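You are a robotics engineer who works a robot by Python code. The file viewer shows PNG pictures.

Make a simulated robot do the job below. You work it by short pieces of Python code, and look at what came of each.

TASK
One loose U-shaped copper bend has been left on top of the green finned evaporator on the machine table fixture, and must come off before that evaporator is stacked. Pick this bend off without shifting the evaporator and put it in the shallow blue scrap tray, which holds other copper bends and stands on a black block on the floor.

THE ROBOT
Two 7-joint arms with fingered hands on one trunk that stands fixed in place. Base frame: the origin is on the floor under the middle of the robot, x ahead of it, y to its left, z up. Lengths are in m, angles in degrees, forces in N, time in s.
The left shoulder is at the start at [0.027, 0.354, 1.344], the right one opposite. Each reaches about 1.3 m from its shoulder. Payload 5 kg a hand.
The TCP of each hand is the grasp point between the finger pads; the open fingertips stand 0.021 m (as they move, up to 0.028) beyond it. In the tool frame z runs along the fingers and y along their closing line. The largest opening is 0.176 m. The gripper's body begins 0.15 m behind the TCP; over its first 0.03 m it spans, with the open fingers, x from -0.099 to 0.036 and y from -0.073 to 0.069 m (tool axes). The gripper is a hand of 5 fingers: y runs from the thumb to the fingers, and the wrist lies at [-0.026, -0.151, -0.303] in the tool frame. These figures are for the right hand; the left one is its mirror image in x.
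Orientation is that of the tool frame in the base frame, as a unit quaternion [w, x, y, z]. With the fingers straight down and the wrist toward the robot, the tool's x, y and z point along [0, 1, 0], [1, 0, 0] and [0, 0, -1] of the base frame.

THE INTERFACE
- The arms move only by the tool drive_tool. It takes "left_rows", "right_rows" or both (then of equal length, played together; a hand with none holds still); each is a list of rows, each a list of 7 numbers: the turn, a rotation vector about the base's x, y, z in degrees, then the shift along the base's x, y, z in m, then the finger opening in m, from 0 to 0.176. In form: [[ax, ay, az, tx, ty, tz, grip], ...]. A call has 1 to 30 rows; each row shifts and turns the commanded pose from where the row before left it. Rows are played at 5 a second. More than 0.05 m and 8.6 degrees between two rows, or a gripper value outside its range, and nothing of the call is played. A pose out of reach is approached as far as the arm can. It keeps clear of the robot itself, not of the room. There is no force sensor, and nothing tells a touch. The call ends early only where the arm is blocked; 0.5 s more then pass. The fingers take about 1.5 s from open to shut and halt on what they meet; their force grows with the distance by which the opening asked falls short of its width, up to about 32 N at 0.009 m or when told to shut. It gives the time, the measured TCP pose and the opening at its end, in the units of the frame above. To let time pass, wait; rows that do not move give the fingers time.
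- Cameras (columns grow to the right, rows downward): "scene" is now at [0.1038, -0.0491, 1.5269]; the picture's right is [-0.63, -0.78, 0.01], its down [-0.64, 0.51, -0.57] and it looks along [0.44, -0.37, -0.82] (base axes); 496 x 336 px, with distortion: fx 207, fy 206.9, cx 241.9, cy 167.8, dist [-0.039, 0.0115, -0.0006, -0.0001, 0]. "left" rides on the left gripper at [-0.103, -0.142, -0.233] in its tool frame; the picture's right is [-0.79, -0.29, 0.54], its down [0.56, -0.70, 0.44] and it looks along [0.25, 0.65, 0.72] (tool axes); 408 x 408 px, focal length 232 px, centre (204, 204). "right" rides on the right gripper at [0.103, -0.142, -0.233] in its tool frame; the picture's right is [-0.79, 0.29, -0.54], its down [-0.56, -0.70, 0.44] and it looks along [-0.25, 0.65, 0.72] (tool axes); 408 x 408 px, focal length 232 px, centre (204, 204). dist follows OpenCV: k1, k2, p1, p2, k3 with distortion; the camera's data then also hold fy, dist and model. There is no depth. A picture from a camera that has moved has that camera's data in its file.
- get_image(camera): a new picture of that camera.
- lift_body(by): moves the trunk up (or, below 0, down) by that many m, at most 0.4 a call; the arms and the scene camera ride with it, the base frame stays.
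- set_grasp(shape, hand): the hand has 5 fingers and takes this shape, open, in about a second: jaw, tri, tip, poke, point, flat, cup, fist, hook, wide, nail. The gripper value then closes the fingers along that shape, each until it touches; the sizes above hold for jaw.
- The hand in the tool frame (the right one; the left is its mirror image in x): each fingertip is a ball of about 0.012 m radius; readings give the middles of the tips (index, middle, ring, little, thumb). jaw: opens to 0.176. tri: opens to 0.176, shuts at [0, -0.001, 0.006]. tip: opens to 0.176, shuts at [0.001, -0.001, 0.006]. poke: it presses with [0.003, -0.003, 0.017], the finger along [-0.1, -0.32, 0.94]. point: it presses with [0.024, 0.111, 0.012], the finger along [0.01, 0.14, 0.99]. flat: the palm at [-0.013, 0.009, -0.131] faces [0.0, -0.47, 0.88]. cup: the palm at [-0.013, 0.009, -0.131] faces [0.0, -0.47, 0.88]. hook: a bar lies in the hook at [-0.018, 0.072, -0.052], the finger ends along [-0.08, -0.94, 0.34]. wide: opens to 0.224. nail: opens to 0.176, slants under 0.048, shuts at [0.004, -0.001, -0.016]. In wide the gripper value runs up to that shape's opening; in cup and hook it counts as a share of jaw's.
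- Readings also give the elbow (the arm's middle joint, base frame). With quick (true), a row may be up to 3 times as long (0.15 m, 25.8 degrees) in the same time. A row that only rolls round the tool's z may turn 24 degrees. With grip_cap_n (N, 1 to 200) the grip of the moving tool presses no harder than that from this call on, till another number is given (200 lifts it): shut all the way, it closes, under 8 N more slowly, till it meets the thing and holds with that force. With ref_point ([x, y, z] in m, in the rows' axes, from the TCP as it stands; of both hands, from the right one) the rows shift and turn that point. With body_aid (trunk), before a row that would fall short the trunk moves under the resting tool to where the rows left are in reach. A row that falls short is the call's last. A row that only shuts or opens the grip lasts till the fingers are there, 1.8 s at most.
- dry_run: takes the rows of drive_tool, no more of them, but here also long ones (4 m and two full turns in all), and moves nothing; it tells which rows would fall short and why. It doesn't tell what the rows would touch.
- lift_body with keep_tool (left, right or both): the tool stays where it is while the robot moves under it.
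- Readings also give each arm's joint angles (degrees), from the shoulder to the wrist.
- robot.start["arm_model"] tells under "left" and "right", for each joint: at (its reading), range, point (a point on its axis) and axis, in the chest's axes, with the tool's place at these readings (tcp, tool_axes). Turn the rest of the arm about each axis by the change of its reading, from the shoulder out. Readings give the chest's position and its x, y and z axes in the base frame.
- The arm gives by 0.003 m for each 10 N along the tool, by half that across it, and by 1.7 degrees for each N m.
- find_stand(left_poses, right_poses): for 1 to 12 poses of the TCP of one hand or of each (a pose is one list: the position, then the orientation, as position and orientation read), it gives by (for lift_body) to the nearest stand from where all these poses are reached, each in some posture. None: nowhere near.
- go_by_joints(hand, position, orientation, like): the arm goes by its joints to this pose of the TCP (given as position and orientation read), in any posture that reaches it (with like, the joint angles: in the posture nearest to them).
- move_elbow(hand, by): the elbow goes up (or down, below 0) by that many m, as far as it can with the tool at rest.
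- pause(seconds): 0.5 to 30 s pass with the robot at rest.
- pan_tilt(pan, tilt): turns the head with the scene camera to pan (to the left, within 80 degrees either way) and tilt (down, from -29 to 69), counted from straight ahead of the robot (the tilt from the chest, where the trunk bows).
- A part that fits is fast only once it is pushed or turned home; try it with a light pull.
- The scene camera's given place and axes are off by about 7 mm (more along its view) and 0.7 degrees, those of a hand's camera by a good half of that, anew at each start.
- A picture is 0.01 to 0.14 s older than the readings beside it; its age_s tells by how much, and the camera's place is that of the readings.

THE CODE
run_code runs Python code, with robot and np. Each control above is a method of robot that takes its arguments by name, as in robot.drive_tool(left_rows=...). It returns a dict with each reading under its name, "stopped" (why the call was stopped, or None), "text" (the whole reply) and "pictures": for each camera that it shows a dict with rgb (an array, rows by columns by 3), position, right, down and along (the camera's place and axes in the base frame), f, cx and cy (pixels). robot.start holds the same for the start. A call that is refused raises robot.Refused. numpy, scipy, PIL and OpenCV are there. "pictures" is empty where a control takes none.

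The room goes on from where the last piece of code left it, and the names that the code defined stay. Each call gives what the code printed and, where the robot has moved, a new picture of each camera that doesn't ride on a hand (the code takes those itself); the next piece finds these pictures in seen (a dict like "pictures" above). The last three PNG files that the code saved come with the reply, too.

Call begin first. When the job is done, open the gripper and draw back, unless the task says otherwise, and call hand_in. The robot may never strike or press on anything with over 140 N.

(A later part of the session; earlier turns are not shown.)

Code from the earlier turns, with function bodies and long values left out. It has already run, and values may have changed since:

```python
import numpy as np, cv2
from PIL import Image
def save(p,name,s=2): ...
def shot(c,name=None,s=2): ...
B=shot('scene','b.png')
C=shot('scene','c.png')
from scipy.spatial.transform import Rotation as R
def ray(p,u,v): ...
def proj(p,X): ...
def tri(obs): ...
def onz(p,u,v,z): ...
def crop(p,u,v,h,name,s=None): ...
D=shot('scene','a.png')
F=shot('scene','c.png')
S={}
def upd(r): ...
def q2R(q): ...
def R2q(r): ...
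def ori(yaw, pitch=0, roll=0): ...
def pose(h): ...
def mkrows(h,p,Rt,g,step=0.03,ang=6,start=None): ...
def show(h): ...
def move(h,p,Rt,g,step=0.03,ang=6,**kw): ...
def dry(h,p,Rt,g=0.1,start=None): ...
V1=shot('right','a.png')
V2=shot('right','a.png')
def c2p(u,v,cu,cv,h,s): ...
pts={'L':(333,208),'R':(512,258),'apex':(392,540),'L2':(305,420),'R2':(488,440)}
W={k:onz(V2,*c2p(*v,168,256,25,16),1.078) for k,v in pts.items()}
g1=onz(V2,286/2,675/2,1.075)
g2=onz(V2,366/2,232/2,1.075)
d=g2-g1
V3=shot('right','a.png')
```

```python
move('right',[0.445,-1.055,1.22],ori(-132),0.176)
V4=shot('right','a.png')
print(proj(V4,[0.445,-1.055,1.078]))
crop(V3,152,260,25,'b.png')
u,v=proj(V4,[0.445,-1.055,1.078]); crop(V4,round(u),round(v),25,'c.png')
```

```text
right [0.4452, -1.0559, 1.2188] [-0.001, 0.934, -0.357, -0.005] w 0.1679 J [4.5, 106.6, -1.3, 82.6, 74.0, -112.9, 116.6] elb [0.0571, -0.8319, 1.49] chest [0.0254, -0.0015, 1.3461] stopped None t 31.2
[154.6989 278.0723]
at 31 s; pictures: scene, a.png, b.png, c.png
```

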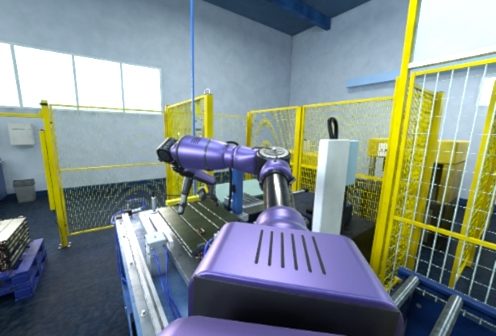

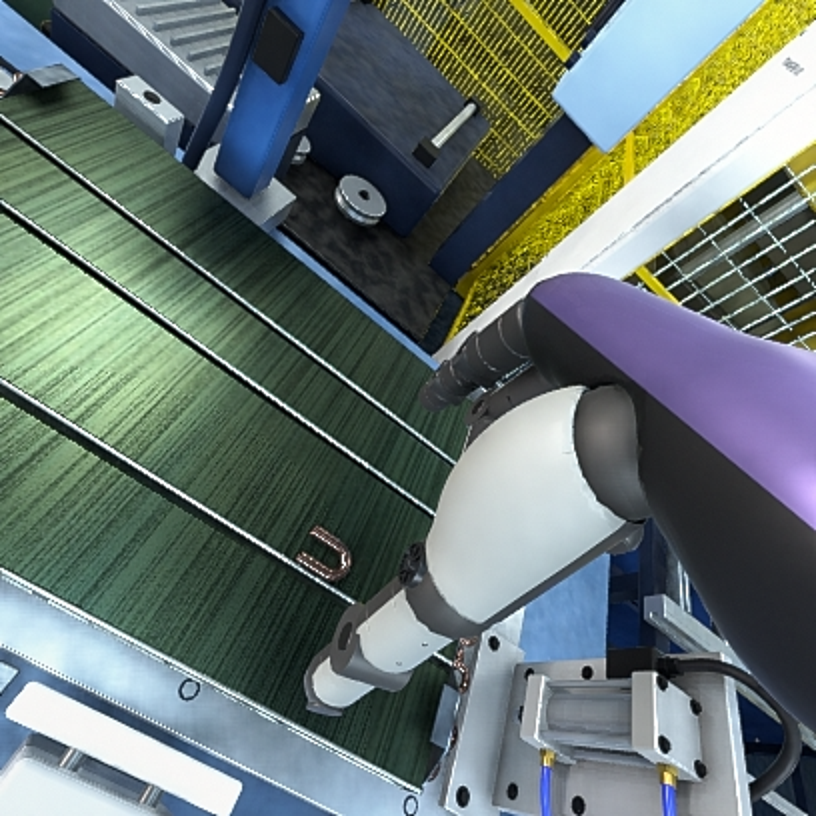

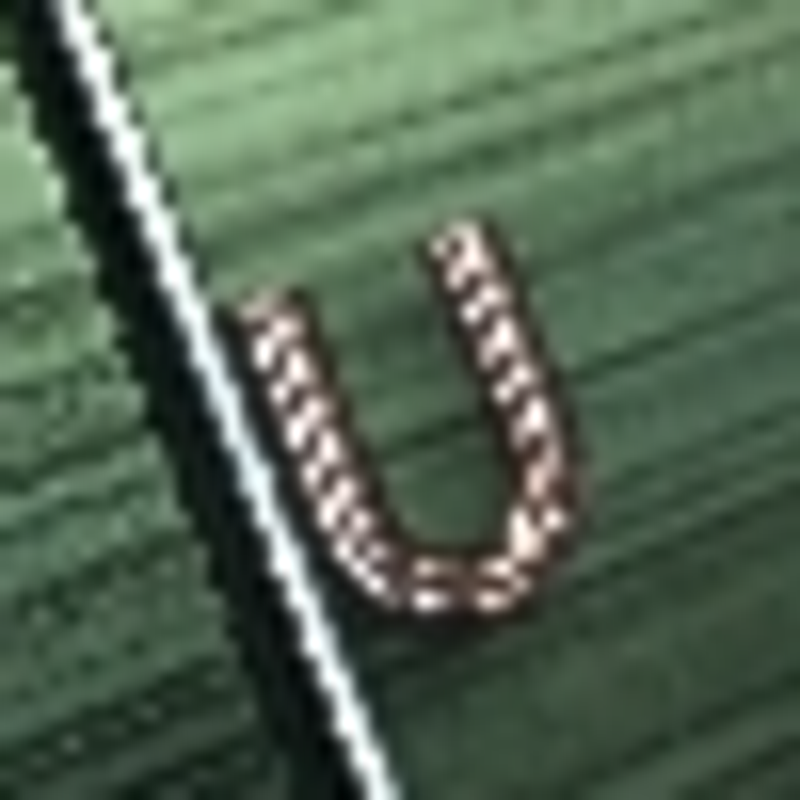

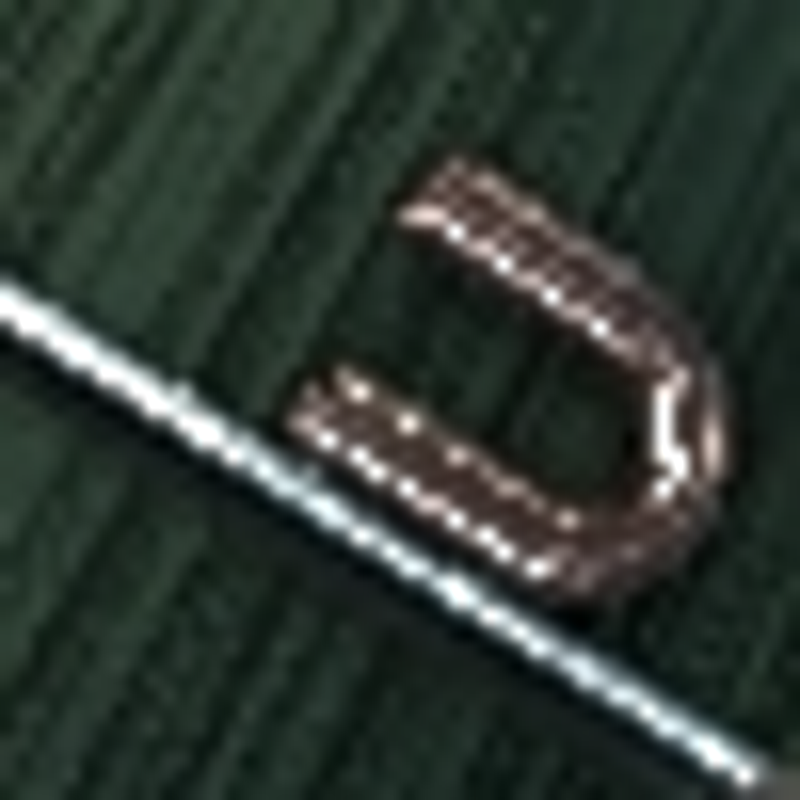

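```python
def c2p(u,v,cu,cv,h,s): return (int(cu-h)+u/s, int(cv-h)+v/s)
obs={'L':[(V2,*c2p(330,208,168,256,25,16)),(V3,*c2p(258,295,152,260,25,16)),(V4,*c2p(312,392,155,278,25,16))],
'R':[(V2,*c2p(512,258,168,256,25,16)),(V3,*c2p(452,222,152,260,25,16)),(V4,*c2p(432,187,155,278,25,16))],
'apex':[(V2,*c2p(385,535,168,256,25,16)),(V3,*c2p(478,590,152,260,25,16)),(V4,*c2p(675,495,155,278,25,16))]}
for k,o in obs.items(): print(k,tri(o))
for V in (V2,V3,V4): print(V['position'],V['age_s'])
```

```text
L (array([ 0.4633, -1.0538,  1.0931]), [array([1.9, 0.2]), array([-0. ,  0.2]), array([-1.4,  2.2])])
R (array([ 0.4462, -1.0709,  1.095 ]), [array([1.4, 0. ]), array([0.2, 0.2]), array([-1.2,  1.7])])
apex (array([ 0.4263, -1.0355,  1.0912]), [array([ 1., -0.]), array([0.6, 0.1]), array([-1.1,  1.4])])
[ 0.4342 -0.8031  1.5138] 0.015
[ 0.5453 -0.8863  1.4832] 0.033
[ 0.618  -1.0195  1.4519] 0.046
at 31 s; pictures: none, as the robot has not moved
```

```python
views=[]
def view(name=None):
    upd(robot.pause(seconds=0.8))
    r=robot.get_image(camera='right'); p=r['pictures']['right']
    p['tcp']=np.array(S['right_position']); p['q']=list(S['right_orientation']); p['tips']=np.array(S['right_fingertips'])
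    views.append(p)
    if name: save(p,name)
    return p
view()
plan=[([0.48,-1.09,1.20],ori(-132)),([0.44,-1.03,1.18],ori(-132)),([0.42,-1.0,1.2],ori(-132,15)),([0.40,-1.0,1.2],ori(-110,0,0)),([0.45,-1.05,1.18],ori(-90,-12,0)),([0.42,-1.02,1.2],ori(-90,15,0)),([0.42,-1.04,1.19],ori(-60,0,0)),([0.42,-1.04,1.2],ori(-90,0,15))]
for p,Rt in plan:
    r=robot.dry_run(right_rows=mkrows('right',p,Rt,0.176))
    if 'every row is in reach' not in r['text']: print('skip',p,r['text']); continue
    move('right',p,Rt,0.176); view()
def sheet(vs,name,cols=3):
    ims=[v['rgb'] for v in vs]
    while len(ims)%cols: ims.append(np.zeros_like(ims[0]))
    Image.fromarray(np.vstack([np.hstack(ims[i:i+cols]) for i in range(0,len(ims),cols)])).save(name)
sheet(views,'a.png')
```

```text
right [0.4785, -1.0896, 1.2004] [-0.003, 0.934, -0.358, -0.001] w 0.1679 J [-9.8, 113.2, 0.4, 73.8, 82.6, -101.7, 115.1] elb [0.1023, -0.81, 1.5301] chest [0.0258, 0.0006, 1.3453] stopped None t 35.1
right [0.4377, -1.0283, 1.1842] [0.004, 0.934, -0.356, 0.008] w 0.1679 J [5.3, 117.8, -17.2, 90.3, 87.4, -98.3, 125.4] elb [0.0468, -0.7983, 1.5688] chest [0.0265, 0.0004, 1.3431] stopped None t 37.0
right [0.4213, -0.9977, 1.2004] [0.123, 0.926, -0.354, -0.045] w 0.1679 J [-6.2, 126.9, -14.9, 97.3, 87.9, -100.7, 133.8] elb [0.1009, -0.7594, 1.6302] chest [0.0269, 0.0002, 1.3435] stopped None t 39.6
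right [0.3999, -1.0009, 1.1992] [-0.003, 0.985, -0.172, 0.003] w 0.1679 J [22.1, 125.6, -33.4, 104.8, 85.3, -84.9, 110.5] elb [-0.0413, -0.7732, 1.6098] chest [0.0268, 0.0002, 1.3434] stopped None t 41.9
right [0.4496, -1.0487, 1.1778] [-0.104, 0.995, 0.001, 0.0] w 0.1679 J [26.2, 117.2, -34.4, 89.3, 90.4, -76.9, 78.6] elb [-0.0328, -0.8067, 1.5472] chest [0.027, -0.0001, 1.3434] stopped None t 44.8
right [0.4214, -1.0167, 1.1993] [0.13, 0.992, 0.002, -0.001] w 0.1679 J [23.7, 128.2, -38.7, 116.0, 64.4, -75.2, 109.1] elb [-0.0583, -0.7601, 1.6268] chest [0.0264, -0.0008, 1.3459] stopped None t 47.2
right [0.4181, -1.0453, 1.1892] [0.0, 0.966, 0.258, 0.002] w 0.1679 J [38.1, 128.3, -51.4, 103.6, 86.4, -51.1, 57.8] elb [-0.1222, -0.7645, 1.5885] chest [0.0262, -0.0005, 1.3455] stopped None t 50.4
right [0.421, -1.0378, 1.2011] [0.002, 0.991, 0.0, 0.132] w 0.1679 J [37.0, 131.0, -51.1, 109.7, 78.6, -55.8, 100.0] elb [-0.1322, -0.7492, 1.6078] chest [0.0271, -0.0006, 1.3434] stopped None t 53.8
at 55 s; pictures: scene, a.png
```

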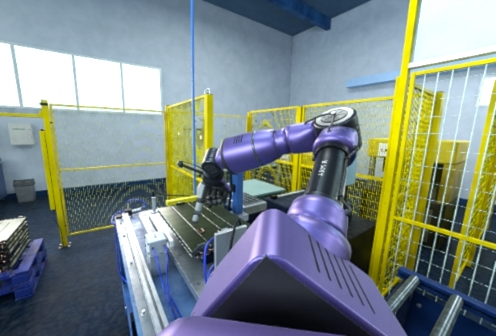

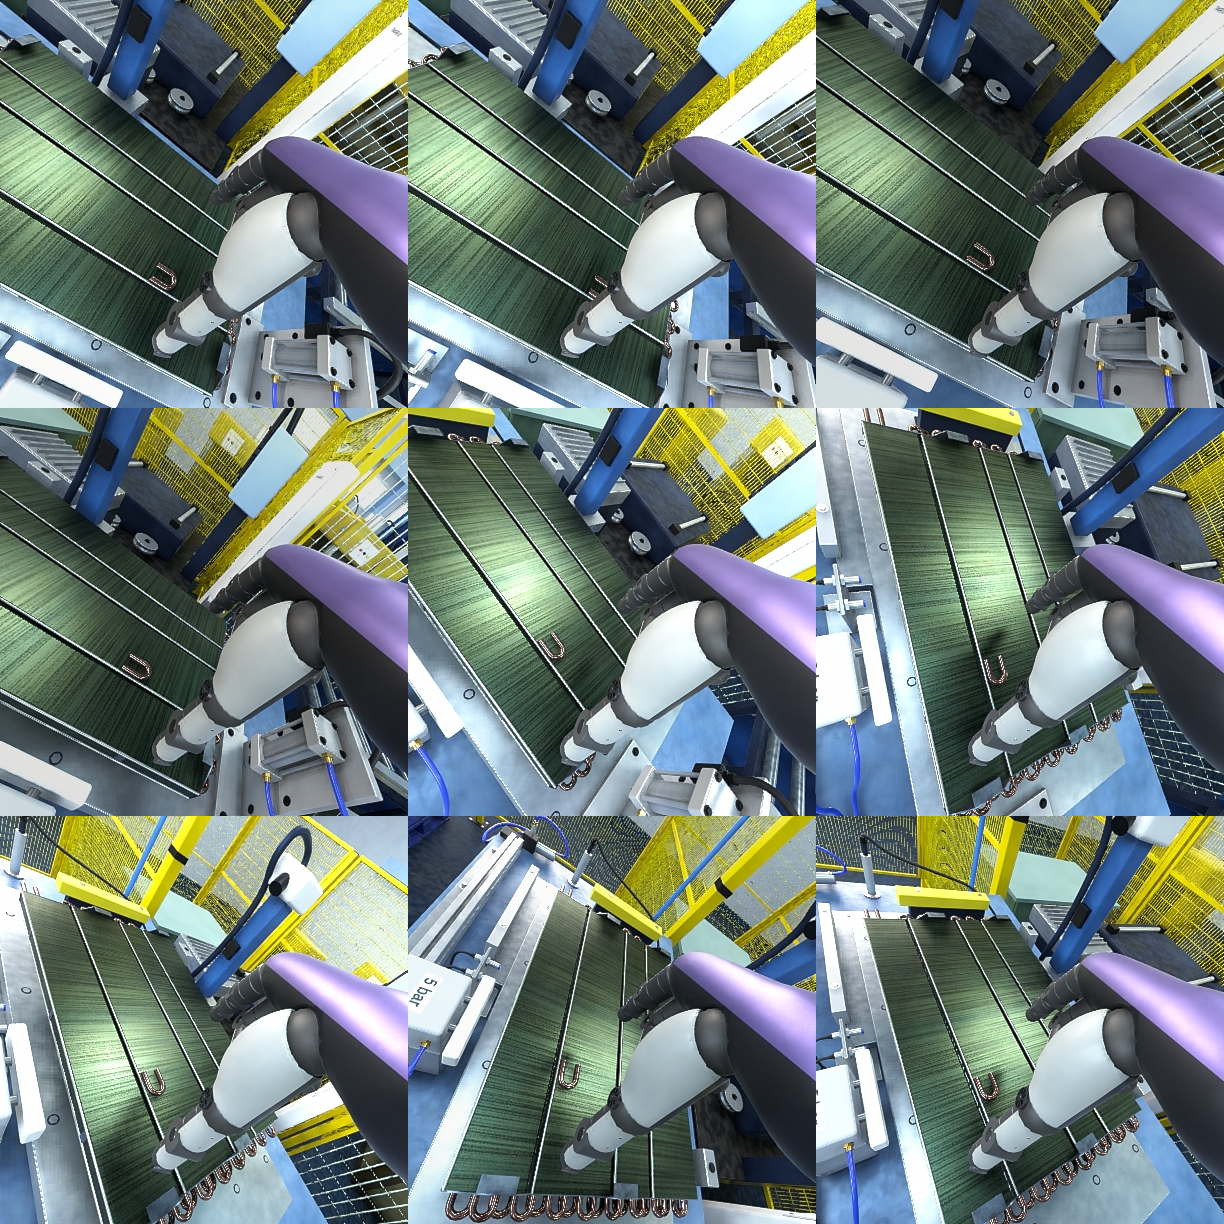

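```python
from scipy.optimize import least_squares
import itertools
mask=np.full((408,408),255,np.uint8)
cv2.fillPoly(mask,[np.array([(200,195),(255,140),(290,128),(408,165),(408,375),(315,275),(240,328),(205,352),(160,365),(145,345),(160,305),(195,275),(212,235),(225,212)],np.int32)],0)
sift=cv2.SIFT_create(contrastThreshold=0.03)
KP=[]
for v in views:
    g=cv2.cvtColor(v['rgb'],cv2.COLOR_RGB2GRAY)
    g=cv2.resize(g,None,fx=2,fy=2,interpolation=cv2.INTER_CUBIC)
    k,d=sift.detectAndCompute(g,cv2.resize(mask,None,fx=2,fy=2))
    KP.append((np.array([((a.pt[0]+0.25)/2,(a.pt[1]+0.25)/2) for a in k]),d))
bf=cv2.BFMatcher()
pairs=[]
for i,j in itertools.combinations(range(len(views)),2):
    m=bf.knnMatch(KP[i][1],KP[j][1],k=2)
    n=0
    for a,b in m:
        if a.distance<0.7*b.distance:
            p1=KP[i][0][a.queryIdx];p2=KP[j][0][a.trainIdx]
            X,res=tri([(views[i],*p1),(views[j],*p2)])
            dd=(X-views[i]['position'])@views[i]['along']
            if np.abs(res).max()<3.5 and 0.2<dd<4: pairs.append((i,j,*p1,*p2)); n+=1
pairs=np.array(pairs);print(len(pairs))
def cam(v,x):
    M=np.array([v['right'],v['down'],v['along']]).T
    U,_,Vt=np.linalg.svd(M);M=U@Vt
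    return v['position']+M@x[3:6], M@R.from_rotvec(x[:3]).as_matrix()
def corr(v,x):
    o,M=cam(v,x);w=dict(v);w['position']=o;w['right'],w['down'],w['along']=M.T;return w
I=pairs[:,0].astype(int);J=pairs[:,1].astype(int)
def epi(x):
    cs=[cam(v,x) for v in views];O=np.array([c[0] for c in cs]);M=np.array([c[1] for c in cs])
    a=np.c_[(pairs[:,2:4]-204)/231.5,np.ones(len(pairs))];b=np.c_[(pairs[:,4:6]-204)/231.5,np.ones(len(pairs))]
    da=np.einsum('nij,nj->ni',M[I],a);db=np.einsum('nij,nj->ni',M[J],b);t=O[J]-O[I]
    e=np.einsum('ni,ni->n',np.cross(t,da),db)
    la=np.einsum('nji,nj->ni',M[J],np.cross(t,da));lb=np.einsum('nji,nj->ni',M[I],np.cross(t,db))
    return 231.5*e/np.sqrt((la[:,:2]**2).sum(1)+(lb[:,:2]**2).sum(1))
f=lambda x:np.r_[epi(x)/0.4,x[:3]/np.radians(0.4),x[3:]/0.004]
sol=least_squares(f,np.zeros(6),loss='soft_l1',x_scale=0.003)
X6=sol.x
print(np.degrees(X6[:3]),X6[3:],np.median(np.abs(epi(np.zeros(6)))),np.median(np.abs(epi(X6))))
cov=np.linalg.inv(sol.jac.T@sol.jac);sd=np.sqrt(np.diag(cov));print(np.degrees(sd[:3]),sd[3:])
for k,o in obs.items(): print(k,tri([(corr(p,X6),u,v) for p,u,v in o]))
```

```text
3830
[-0.3793  0.3221  0.1736] [ 0.0004 -0.0012 -0.0069] 0.3695792289069485 0.17308785770294735
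[0.0303 0.0276 0.0206] [0.0002 0.0002 0.0003]
L (array([ 0.4614, -1.0523,  1.0917]), [array([0.8, 0.1]), array([0. , 0.1]), array([-0.6,  0.9])])
R (array([ 0.4438, -1.0696,  1.0936]), [array([ 0.4, -0.1]), array([0.2, 0.1]), array([-0.4,  0.5])])
apex (array([ 0.4239, -1.0331,  1.0904]), [array([-0.2, -0.1]), array([0.6, 0. ]), array([-0.4,  0.2])])
at 55 s; pictures: none, as the robot has not moved
```

```python
from scipy.optimize import minimize
from scipy.ndimage import map_coordinates, gaussian_filter
def Upts(b,n=14):
    x,y,z,th,r,L=b[:6]
    e=np.array([np.cos(th),np.sin(th),0]);s=np.array([-np.sin(th),np.cos(th),0]);c=np.array([x,y,z])
    out=[c+r*s+e*L*t for t in np.linspace(1,0,n,endpoint=False)]
    out+=[c+r*(s*np.cos(a)-e*np.sin(a)) for a in np.linspace(0,np.pi,n+4)]
    out+=[c-r*s+e*L*t for t in np.linspace(0,1,n+1)[1:]]
    return np.array(out)
def projN(p,X):
    d=np.array(X)-p['position'];c=np.c_[d@p['right'],d@p['down'],d@p['along']]
    return np.c_[p['cx']+p['f']*c[:,0]/c[:,2],p['cy']+p['f']*c[:,1]/c[:,2]]
def cop(v):
    a=v['rgb'].astype(float);m=(a[...,0]-a[...,1])/(a[...,0]+a[...,1]+20)
    return gaussian_filter(np.clip(m,-0.12,0.06),0.8)
CV=[corr(v,X6) for v in views]
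use=[0,2,3,4,5,6,7,8]
CM=[cop(v) for v in views]
def score(b,idx=use):
    s=0
    for i in idx:
        uv=projN(CV[i],Upts(b))-0.5
        s+=map_coordinates(CM[i],[uv[:,1],uv[:,0]],order=1).mean()
    return -s
b0=np.array([0.433,-1.042,1.092,np.radians(-43),0.0125,0.027])
sc=np.array([.001,.001,.001,.02,.001])
res=minimize(lambda t:score(np.r_[b0[:5]+t*sc,0.024]),np.zeros(5),method='Powell')
bb=np.r_[b0[:5]+res.x*sc,0.027];print(bb,np.degrees(bb[3]),res.fun)
def overlay(v,X,c=None,h=25,s=8,col=(0,255,255)):
    uv=projN(v,X);c=np.round(uv.mean(0) if c is None else c).astype(int)
    im=np.array(Image.fromarray(v['rgb']).crop((c[0]-h,c[1]-h,c[0]+h,c[1]+h)).resize((2*h*s,2*h*s),Image.BICUBIC))
    for q in uv: cv2.circle(im,tuple(np.round((q-(c-h))*s).astype(int).tolist()),1,col,-1)
    return {'rgb':im}
sheet([overlay(v,Upts(bb)) for v in CV],'a.png')
def toW(v,X): return v['tcp']+q2R(v['q']).apply(X)
def circ(v,c,r=0.012):
    d=c-v['position'];d/=np.linalg.norm(d);a=np.cross(d,[0,0,1.]);a/=np.linalg.norm(a);b=np.cross(d,a)
    return np.array([c+r*(a*np.cos(t)+b*np.sin(t)) for t in np.linspace(0,2*np.pi,30)])
v=CV[7]
sheet([overlay(v,circ(v,toW(v,v['tips'][k])),h=25,s=10) for k in (0,4)],'b.png',2)
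```

```text
[ 0.4342 -1.0407  1.096  -0.8006  0.0121  0.027 ] -45.87236620028308 -0.3547160786988465
at 55 s; pictures: a.png, b.png
```

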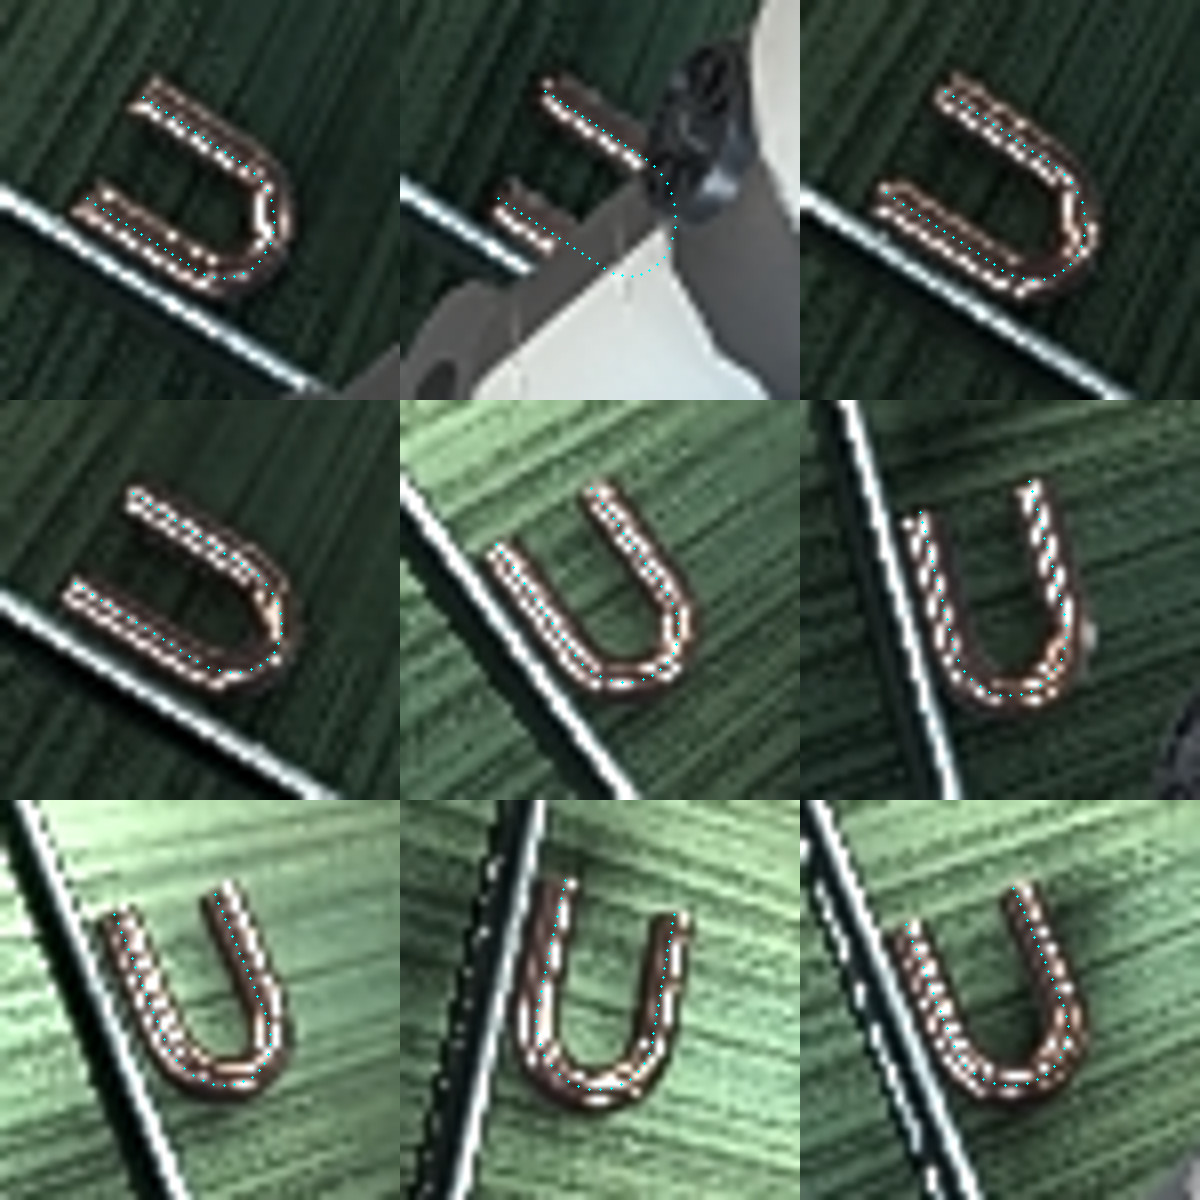

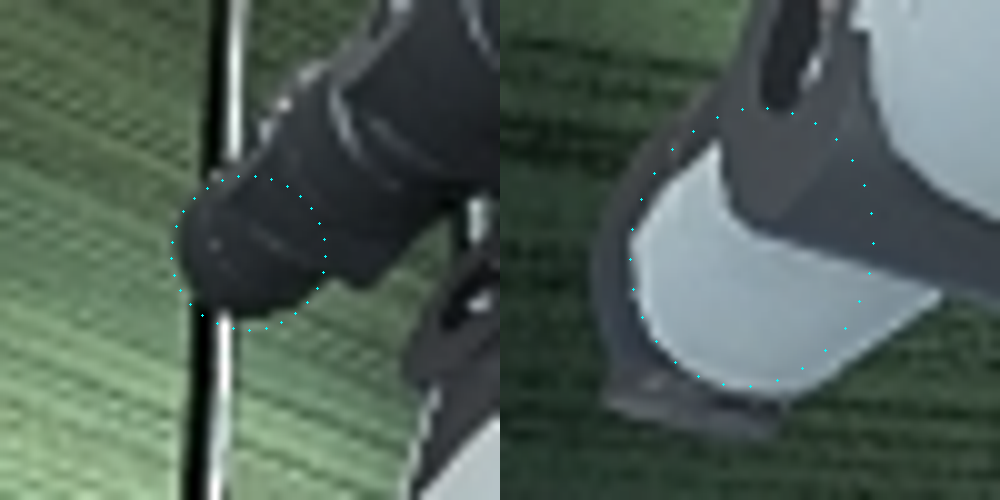

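```python
# surface height from matched fin features
Z=[]
for row in pairs:
    i,j=int(row[0]),int(row[1])
    if np.linalg.norm(CV[i]['position']-CV[j]['position'])<0.06: continue
    X,rs=tri([(CV[i],*row[2:4]),(CV[j],*row[4:6])])
    if np.abs(rs).max()<0.5 and np.linalg.norm(X[:2]-[0.47,-1.12])<0.15: Z.append(X)
Z=np.array(Z);print(len(Z),np.percentile(Z[:,2],[10,25,50,75,90]))
YAW=-135.9
move('right',[0.44,-1.047,1.19],ori(YAW),0.176)
for g in (0.06,0.048,0.042,0.036,0.030,0.024,0.012,0.042):
    upd(robot.drive_tool(right_rows=[[0,0,0,0,0,0,g]]*3))
    print(g,S['right_width'],S['right_fingertips'][0],S['right_fingertips'][4])
v=view('a.png'); show('right'); print(S['right_fingertips'])
```

```text
796 [1.087  1.088  1.0889 1.0906 1.0922]
right [0.439, -1.0491, 1.1887] [-0.002, 0.921, -0.389, -0.004] w 0.1679 J [-2.5, 121.6, -16.5, 83.8, 94.2, -95.5, 123.9] elb [0.0802, -0.7859, 1.5963] chest [0.0259, 0.0001, 1.3458] stopped None t 59.0
0.06 0.06 [0.0, 0.0432, -0.0043] [0.0, -0.0438, -0.0065]
0.048 0.0483 [0.0028, 0.0371, -0.0147] [0.002, -0.038, -0.0158]
0.042 0.0406 [0.0031, 0.034, -0.0143] [0.0032, -0.035, -0.0163]
0.036 0.0347 [0.003, 0.0304, -0.014] [0.0025, -0.0323, -0.0172]
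0.03 0.0283 [0.0042, 0.0287, -0.015] [0.0027, -0.029, -0.0164]
0.024 0.0224 [0.0038, 0.0265, -0.0147] [0.0029, -0.0264, -0.0169]
0.012 0.011 [0.0048, 0.0189, -0.0145] [0.0033, -0.0203, -0.0176]
0.042 0.0388 [0.0028, 0.033, -0.0151] [0.0026, -0.0347, -0.0177]
right [0.4406, -1.0471, 1.1889] [-0.001, 0.921, -0.39, -0.001] w 0.0388 J [-2.2, 121.6, -16.7, 84.1, 94.1, -95.4, 124.4] elb [0.0792, -0.7852, 1.5936] chest [0.0266, 0.0, 1.3455] stopped None t 72.0
[[0.0028, 0.033, -0.0151], [-0.0146, -0.0058, -0.0824], [-0.0432, -0.0118, -0.0973], [-0.0639, -0.0135, -0.1072], [0.0026, -0.0347, -0.0177]]
at 72 s; pictures: scene, a.png
```

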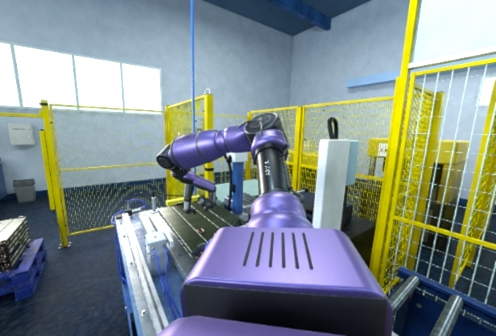

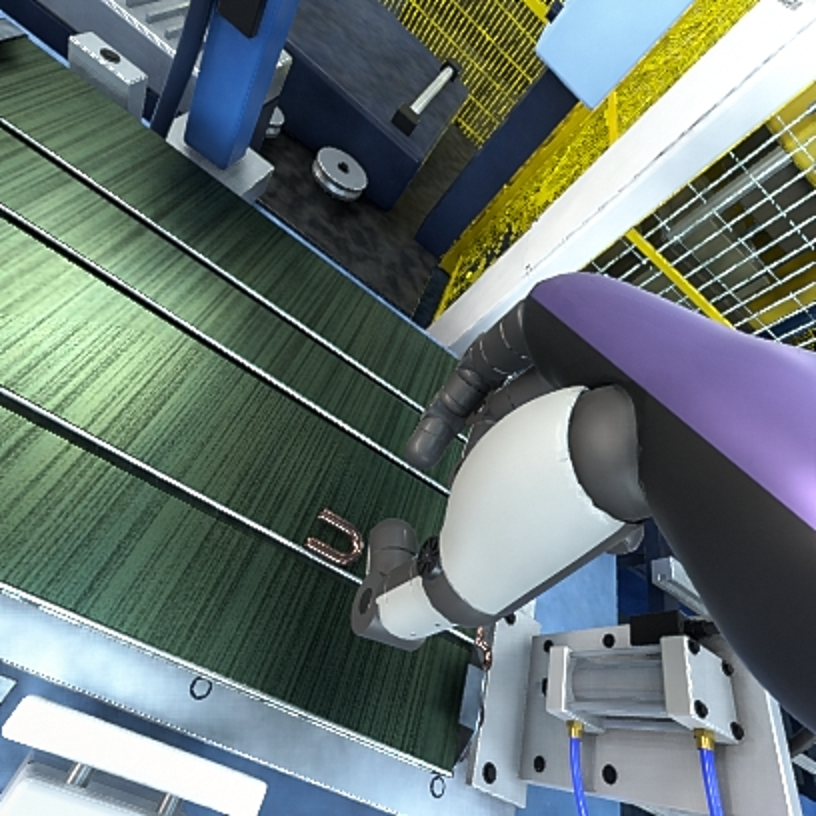

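```python
CV=[corr(v,X6) for v in views]
th=np.radians(-45);e=np.array([np.cos(th),np.sin(th),0]);s=np.array([-np.sin(th),np.cos(th),0]);c=np.array([bb[0],bb[1],1.091])
import matplotlib; matplotlib.use('Agg'); import matplotlib.pyplot as plt
fig,ax=plt.subplots(figsize=(12,7))
ss=np.arange(0.0,0.05,0.00025)
for i,v in enumerate(CV+[corr(V2,X6),corr(V1,X6)]):
    if i==1: continue
    g=v['rgb'].astype(float).mean(2)
    prof=[]
    for t in ss:
        X=np.array([c+s*t+e*a for a in np.linspace(0.03,0.08,25)]);uv=projN(v,X)-0.5
        prof.append(map_coordinates(g,[uv[:,1],uv[:,0]],order=1).mean())
    prof=np.array(prof);d=v['position']-c
    print(i,'lat/height',round(d@s/d[2],3),'white at',ss[prof.argmax()],'dark at',ss[prof.argmin()])
    ax.plot(ss,prof,label='%d %.2f'%(i,d@s/d[2]))
ax.legend();fig.savefig('a.png')
```

```text
Traceback (most recent call last):
  File "code17", line 4, in <module>
    import matplotlib; matplotlib.use('Agg'); import matplotlib.pyplot as plt
    ^^^^^^^^^^^^^^^^^
ModuleNotFoundError: No module named 'matplotlib'
at 72 s; pictures: none, as the robot has not moved
```

```python
ss=np.arange(0.0,0.05,0.00025)
def rect(v,z=1.091,half=0.05,n=300):
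    a,t=np.meshgrid(np.linspace(half,-half,n),np.linspace(half,-half,n),indexing='ij')
    X=np.array([c[0],c[1],z])+a.reshape(-1,1)*e+t.reshape(-1,1)*s
    uv=(projN(v,X)-0.5).astype(np.float32)
    return {'rgb':cv2.remap(v['rgb'],uv[:,0].reshape(n,n),uv[:,1].reshape(n,n),cv2.INTER_CUBIC)}
VV=CV+[corr(V2,X6),corr(V1,X6)]
for i,v in enumerate(VV):
    if i==1: continue
    g=v['rgb'].astype(float).min(2)
    prof=[]
    for t in ss:
        X=np.array([c+s*t+e*a for a in np.linspace(0.03,0.08,25)]);uv=projN(v,X)-0.5
        prof.append(map_coordinates(g,[uv[:,1],uv[:,0]],order=1).mean())
    prof=np.array(prof);d=v['position']-c
    print(i,'lat/height',round(d@s/d[2],3),'white at',ss[prof.argmax()],'dark at',ss[prof.argmin()])
sheet([rect(v) for v in VV],'a.png',4)
```

```text
0 lat/height 0.409 white at 0.0185 dark at 0.022
2 lat/height 0.492 white at 0.019 dark at 0.0225
3 lat/height 0.759 white at 0.0195 dark at 0.02375
4 lat/height 0.523 white at 0.018000000000000002 dark at 0.022
5 lat/height 0.413 white at 0.01825 dark at 0.02225
6 lat/height 0.738 white at 0.01725 dark at 0.02275
7 lat/height 0.371 white at 0.018000000000000002 dark at 0.022
8 lat/height 0.339 white at 0.0175 dark at 0.02125
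9 lat/height 0.426 white at 0.019 dark at 0.0225
10 lat/height 0.399 white at 0.0185 dark at 0.02375
11 lat/height 0.627 white at 0.01675 dark at 0.0225
at 72 s; pictures: a.png
```

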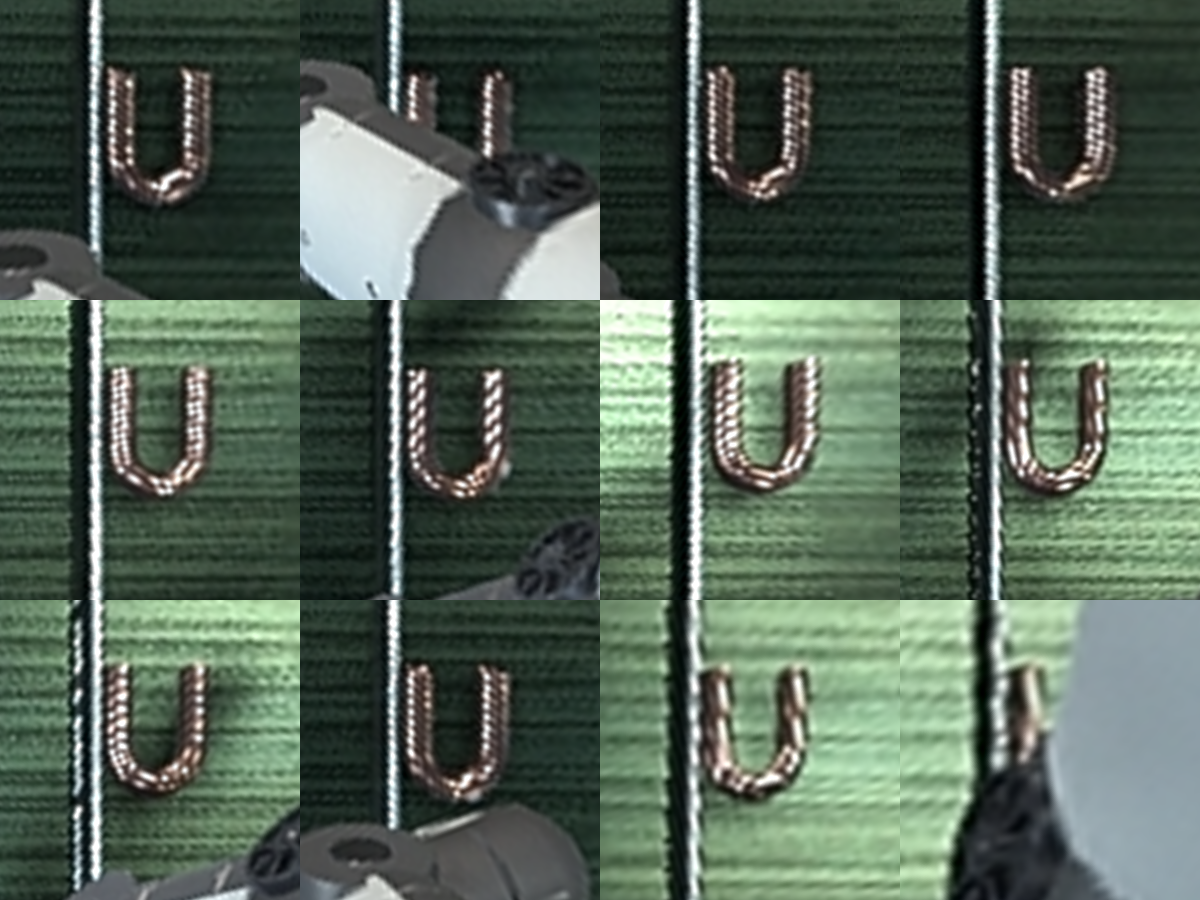

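```python
e=np.array([np.cos(bb[3]),np.sin(bb[3]),0]);s=np.array([-np.sin(bb[3]),np.cos(bb[3]),0])
Gp=bb[:3]+0.008*e
Rg=ori(YAW)
T=Gp-Rg.apply([0.003,-0.001,0]);print(T)
g=0.045
move('right',[T[0],T[1],1.135],Rg,g,step=0.015)
upd(robot.pause(seconds=0.5))
move('right',[T[0],T[1],1.115],Rg,g,step=0.008)
v=view();show('right');print(S['right_fingertips'])
def chk(v,name='a.png'):
    w=corr(v,X6)
    X=np.vstack([Upts(bb)]+[circ(w,toW(w,w['tips'][k])) for k in (0,4)])
    a=overlay(w,X,c=(200,255),h=50,s=8)['rgb']
    b=overlay(w,X[:0].reshape(0,3),c=(200,255),h=50,s=8)['rgb']
    Image.fromarray(np.hstack([a,b])).save(name)
chk(v)
```

```text
[ 0.437 -1.045  1.096]
right [0.437, -1.0467, 1.1368] [0.0, 0.921, -0.391, 0.0] w 0.0465 J [-2.8, 119.1, -18.2, 86.6, 92.1, -92.9, 128.0] elb [0.0814, -0.7972, 1.5757] chest [0.0266, 0.0001, 1.3455] stopped None t 73.3
right [0.4346, -1.044, 1.1136] [0.003, 0.921, -0.39, 0.0] w 0.0465 J [-3.8, 118.7, -19.1, 87.5, 91.8, -91.1, 129.5] elb [0.0847, -0.7974, 1.5701] chest [0.0265, -0.0017, 1.3452] stopped None t 74.9
right [0.4347, -1.0442, 1.1135] [0.002, 0.921, -0.39, 0.001] w 0.0465 J [-3.8, 118.7, -19.1, 87.5, 91.8, -91.2, 129.5] elb [0.0847, -0.7974, 1.5701] chest [0.0266, -0.0019, 1.3451] stopped None t 75.7
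[[0.0029, 0.0343, -0.0143], [-0.0146, -0.0058, -0.0824], [-0.0432, -0.0118, -0.0973], [-0.0639, -0.0135, -0.1072], [0.0035, -0.0371, -0.0166]]
at 76 s; pictures: scene, a.png
```

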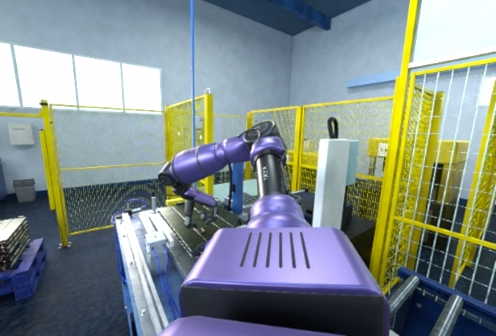

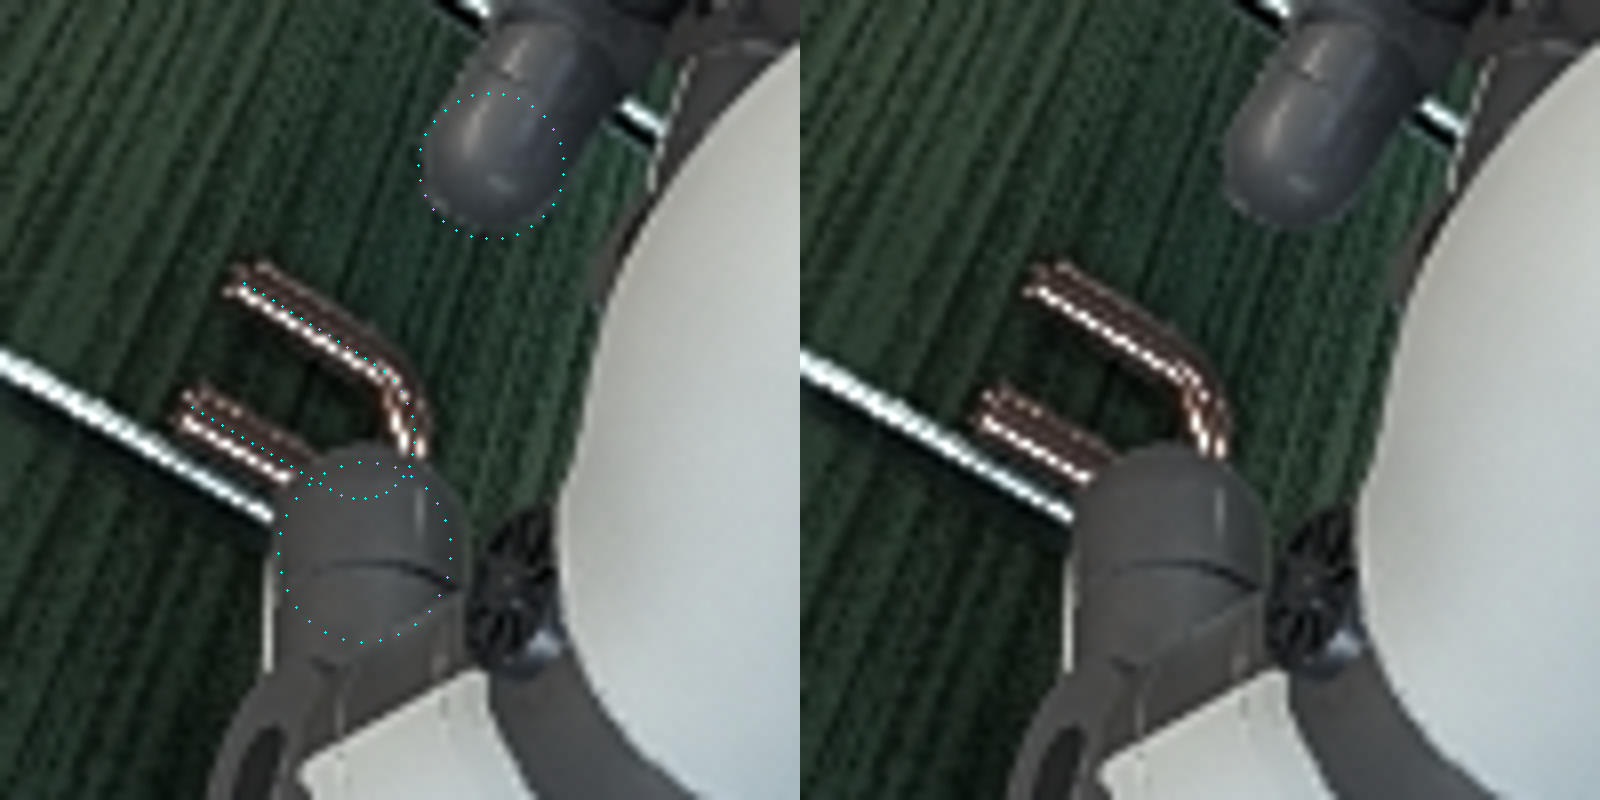

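```python
def nudge(d,g,n=1,wait=2,**kw):
    rows=[[0,0,0,*[float(a)/n for a in d],g]]*n+[[0,0,0,0,0,0,g]]*wait
    r=upd(robot.drive_tool(right_rows=rows,**kw))
    p,Rc=pose('right');t=np.array(S['right_fingertips'])
    print(np.array(d),'->',p,'rot',np.round((Rc*Rg.inv()).as_rotvec(degrees=True),2),'w',S['right_width'],t[0],t[4],r['stopped'])
    return r
p,_=pose('right')
nudge([T[0]-p[0],T[1]-p[1],-0.008],g,2)
p,_=pose('right')
nudge([T[0]-p[0],T[1]-p[1],1.100-p[2]],g,2)
for k in range(3): nudge([0,0,-0.002],g)
v=view();chk(v)
```

```text
[ 0.0023 -0.0008 -0.008 ] -> [ 0.4395 -1.0457  1.1072] rot [-0.32  0.13 -0.  ] w 0.0465 [ 0.0029  0.0343 -0.0143] [ 0.0035 -0.0371 -0.0166] None
[-0.0025  0.0007 -0.0072] -> [ 0.4362 -1.0442  1.0994] rot [-0.32  0.13 -0.  ] w 0.0465 [ 0.0029  0.0343 -0.0143] [ 0.0035 -0.0371 -0.0166] None
[ 0.     0.    -0.002] -> [ 0.4363 -1.0453  1.0963] rot [-0.26 -0.02 -0.  ] w 0.0465 [ 0.0029  0.0343 -0.0143] [ 0.0035 -0.0371 -0.0166] None
[ 0.     0.    -0.002] -> [ 0.4364 -1.0457  1.095 ] rot [-0.26 -0.02 -0.  ] w 0.0465 [ 0.0029  0.0343 -0.0143] [ 0.0035 -0.0371 -0.0166] None
[ 0.     0.    -0.002] -> [ 0.4373 -1.0454  1.0937] rot [-0.26 -0.02 -0.  ] w 0.0465 [ 0.0029  0.0343 -0.0143] [ 0.0035 -0.0371 -0.0166] None
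at 81 s; pictures: scene, a.png
```

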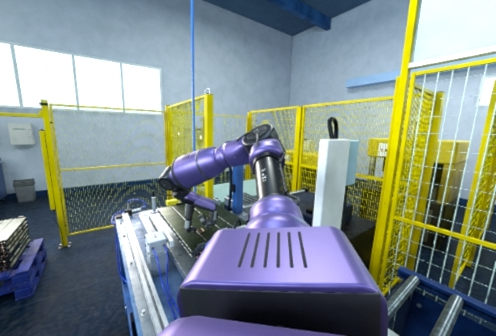

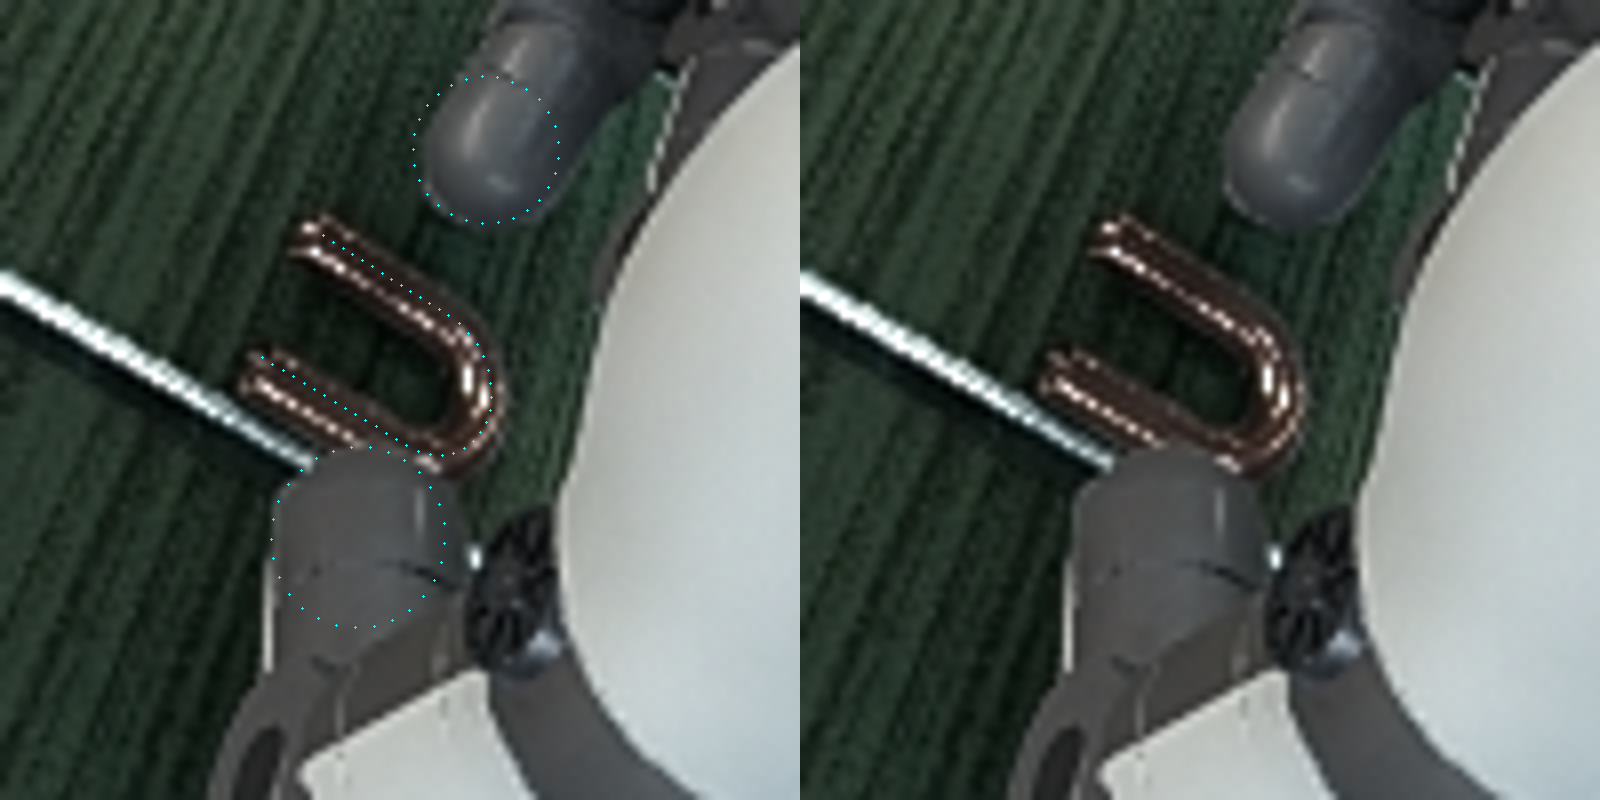

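```python
def shift(a,b):
    ga=cv2.cvtColor(a['rgb'],cv2.COLOR_RGB2GRAY);gb=cv2.cvtColor(b['rgb'],cv2.COLOR_RGB2GRAY)
    p0=np.array([[188,235],[182,252],[100,344],[290,350]],np.float32).reshape(-1,1,2)
    p1,st,_=cv2.calcOpticalFlowPyrLK(ga,gb,p0,None,winSize=(15,15),maxLevel=1)
    return np.round((p1-p0).reshape(-1,2),2).tolist()
prev=v
for k in range(3):
    nudge([0,0,-0.0015],g)
    v=view();print('   shift',shift(prev,v),v['position']);prev=v
chk(v)
```

```text
[ 0.      0.     -0.0015] -> [ 0.4358 -1.0447  1.0915] rot [-0.32  0.13 -0.  ] w 0.0465 [ 0.0029  0.0343 -0.0143] [ 0.0035 -0.0371 -0.0166] None
   shift [[0.5400000214576721, -0.800000011920929], [0.49000000953674316, -0.75], [0.17000000178813934, 0.18000000715255737], [1.2200000286102295, -0.9100000262260437]] [ 0.612  -1.0187  1.3243]
[ 0.      0.     -0.0015] -> [ 0.4353 -1.0445  1.0914] rot [-0.26 -0.02 -0.  ] w 0.0465 [ 0.0029  0.0343 -0.0143] [ 0.0035 -0.0371 -0.0166] None
   shift [[0.03999999910593033, -0.20000000298023224], [-0.2800000011920929, -0.3400000035762787], [-0.6299999952316284, -0.17000000178813934], [0.15000000596046448, 0.18000000715255737]] [ 0.6105 -1.0173  1.3235]
[ 0.      0.     -0.0015] -> [ 0.4349 -1.0438  1.0899] rot [-0.32  0.13 -0.  ] w 0.0465 [ 0.0029  0.0343 -0.0143] [ 0.0035 -0.0371 -0.0166] None
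   shift [[0.14000000059604645, -0.699999988079071], [0.25, -0.6700000166893005], [0.27000001072883606, -0.550000011920929], [0.5699999928474426, -0.07999999821186066]] [ 0.61   -1.0176  1.3227]
at 85 s; pictures: scene, a.png
```

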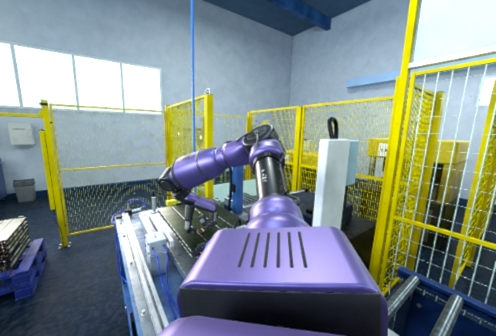

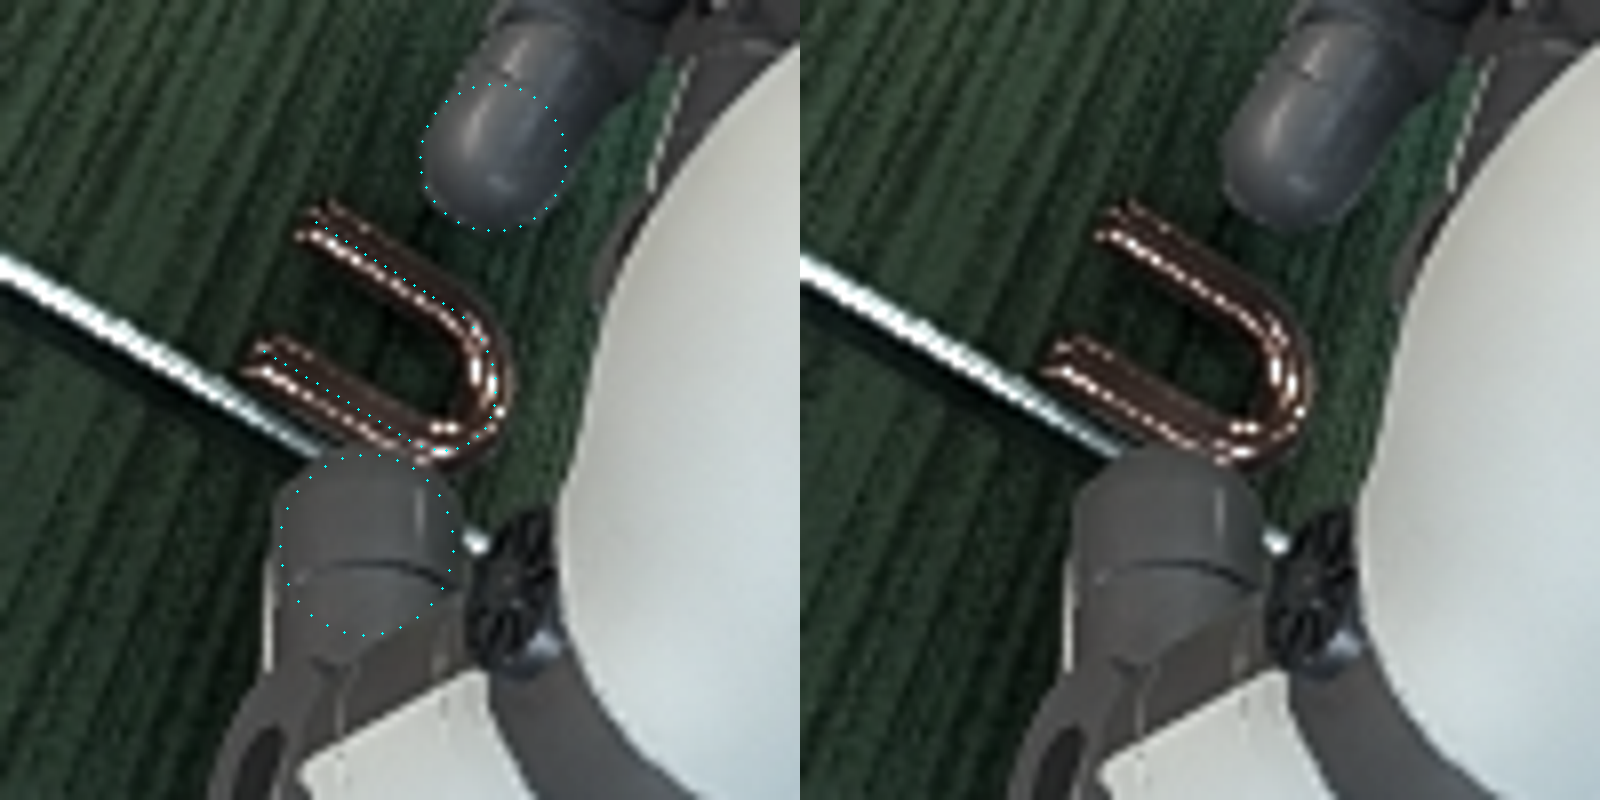

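```python
nudge([0,0,-0.0015],g)
v=view();print('   shift',shift(prev,v),v['position'],S['right_position'],S['right_fingertips']);prev=v
chk(v)
```

```text
[ 0.      0.     -0.0015] -> [ 0.4361 -1.0441  1.087 ] rot [-0.32  0.13 -0.  ] w 0.0465 [ 0.0029  0.0343 -0.0143] [ 0.0035 -0.0371 -0.0166] None
   shift [[1.0299999713897705, -1.3899999856948853], [1.0800000429153442, -1.3600000143051147], [0.4099999964237213, 0.0], [1.25, -17.270000457763672]] [ 0.6098 -1.0165  1.3204] [0.4361, -1.0441, 1.087] [[0.0029, 0.0343, -0.0143], [-0.0146, -0.0058, -0.0824], [-0.0432, -0.0118, -0.0973], [-0.0639, -0.0135, -0.1072], [0.0035, -0.0371, -0.0166]]
at 87 s; pictures: scene, a.png
```

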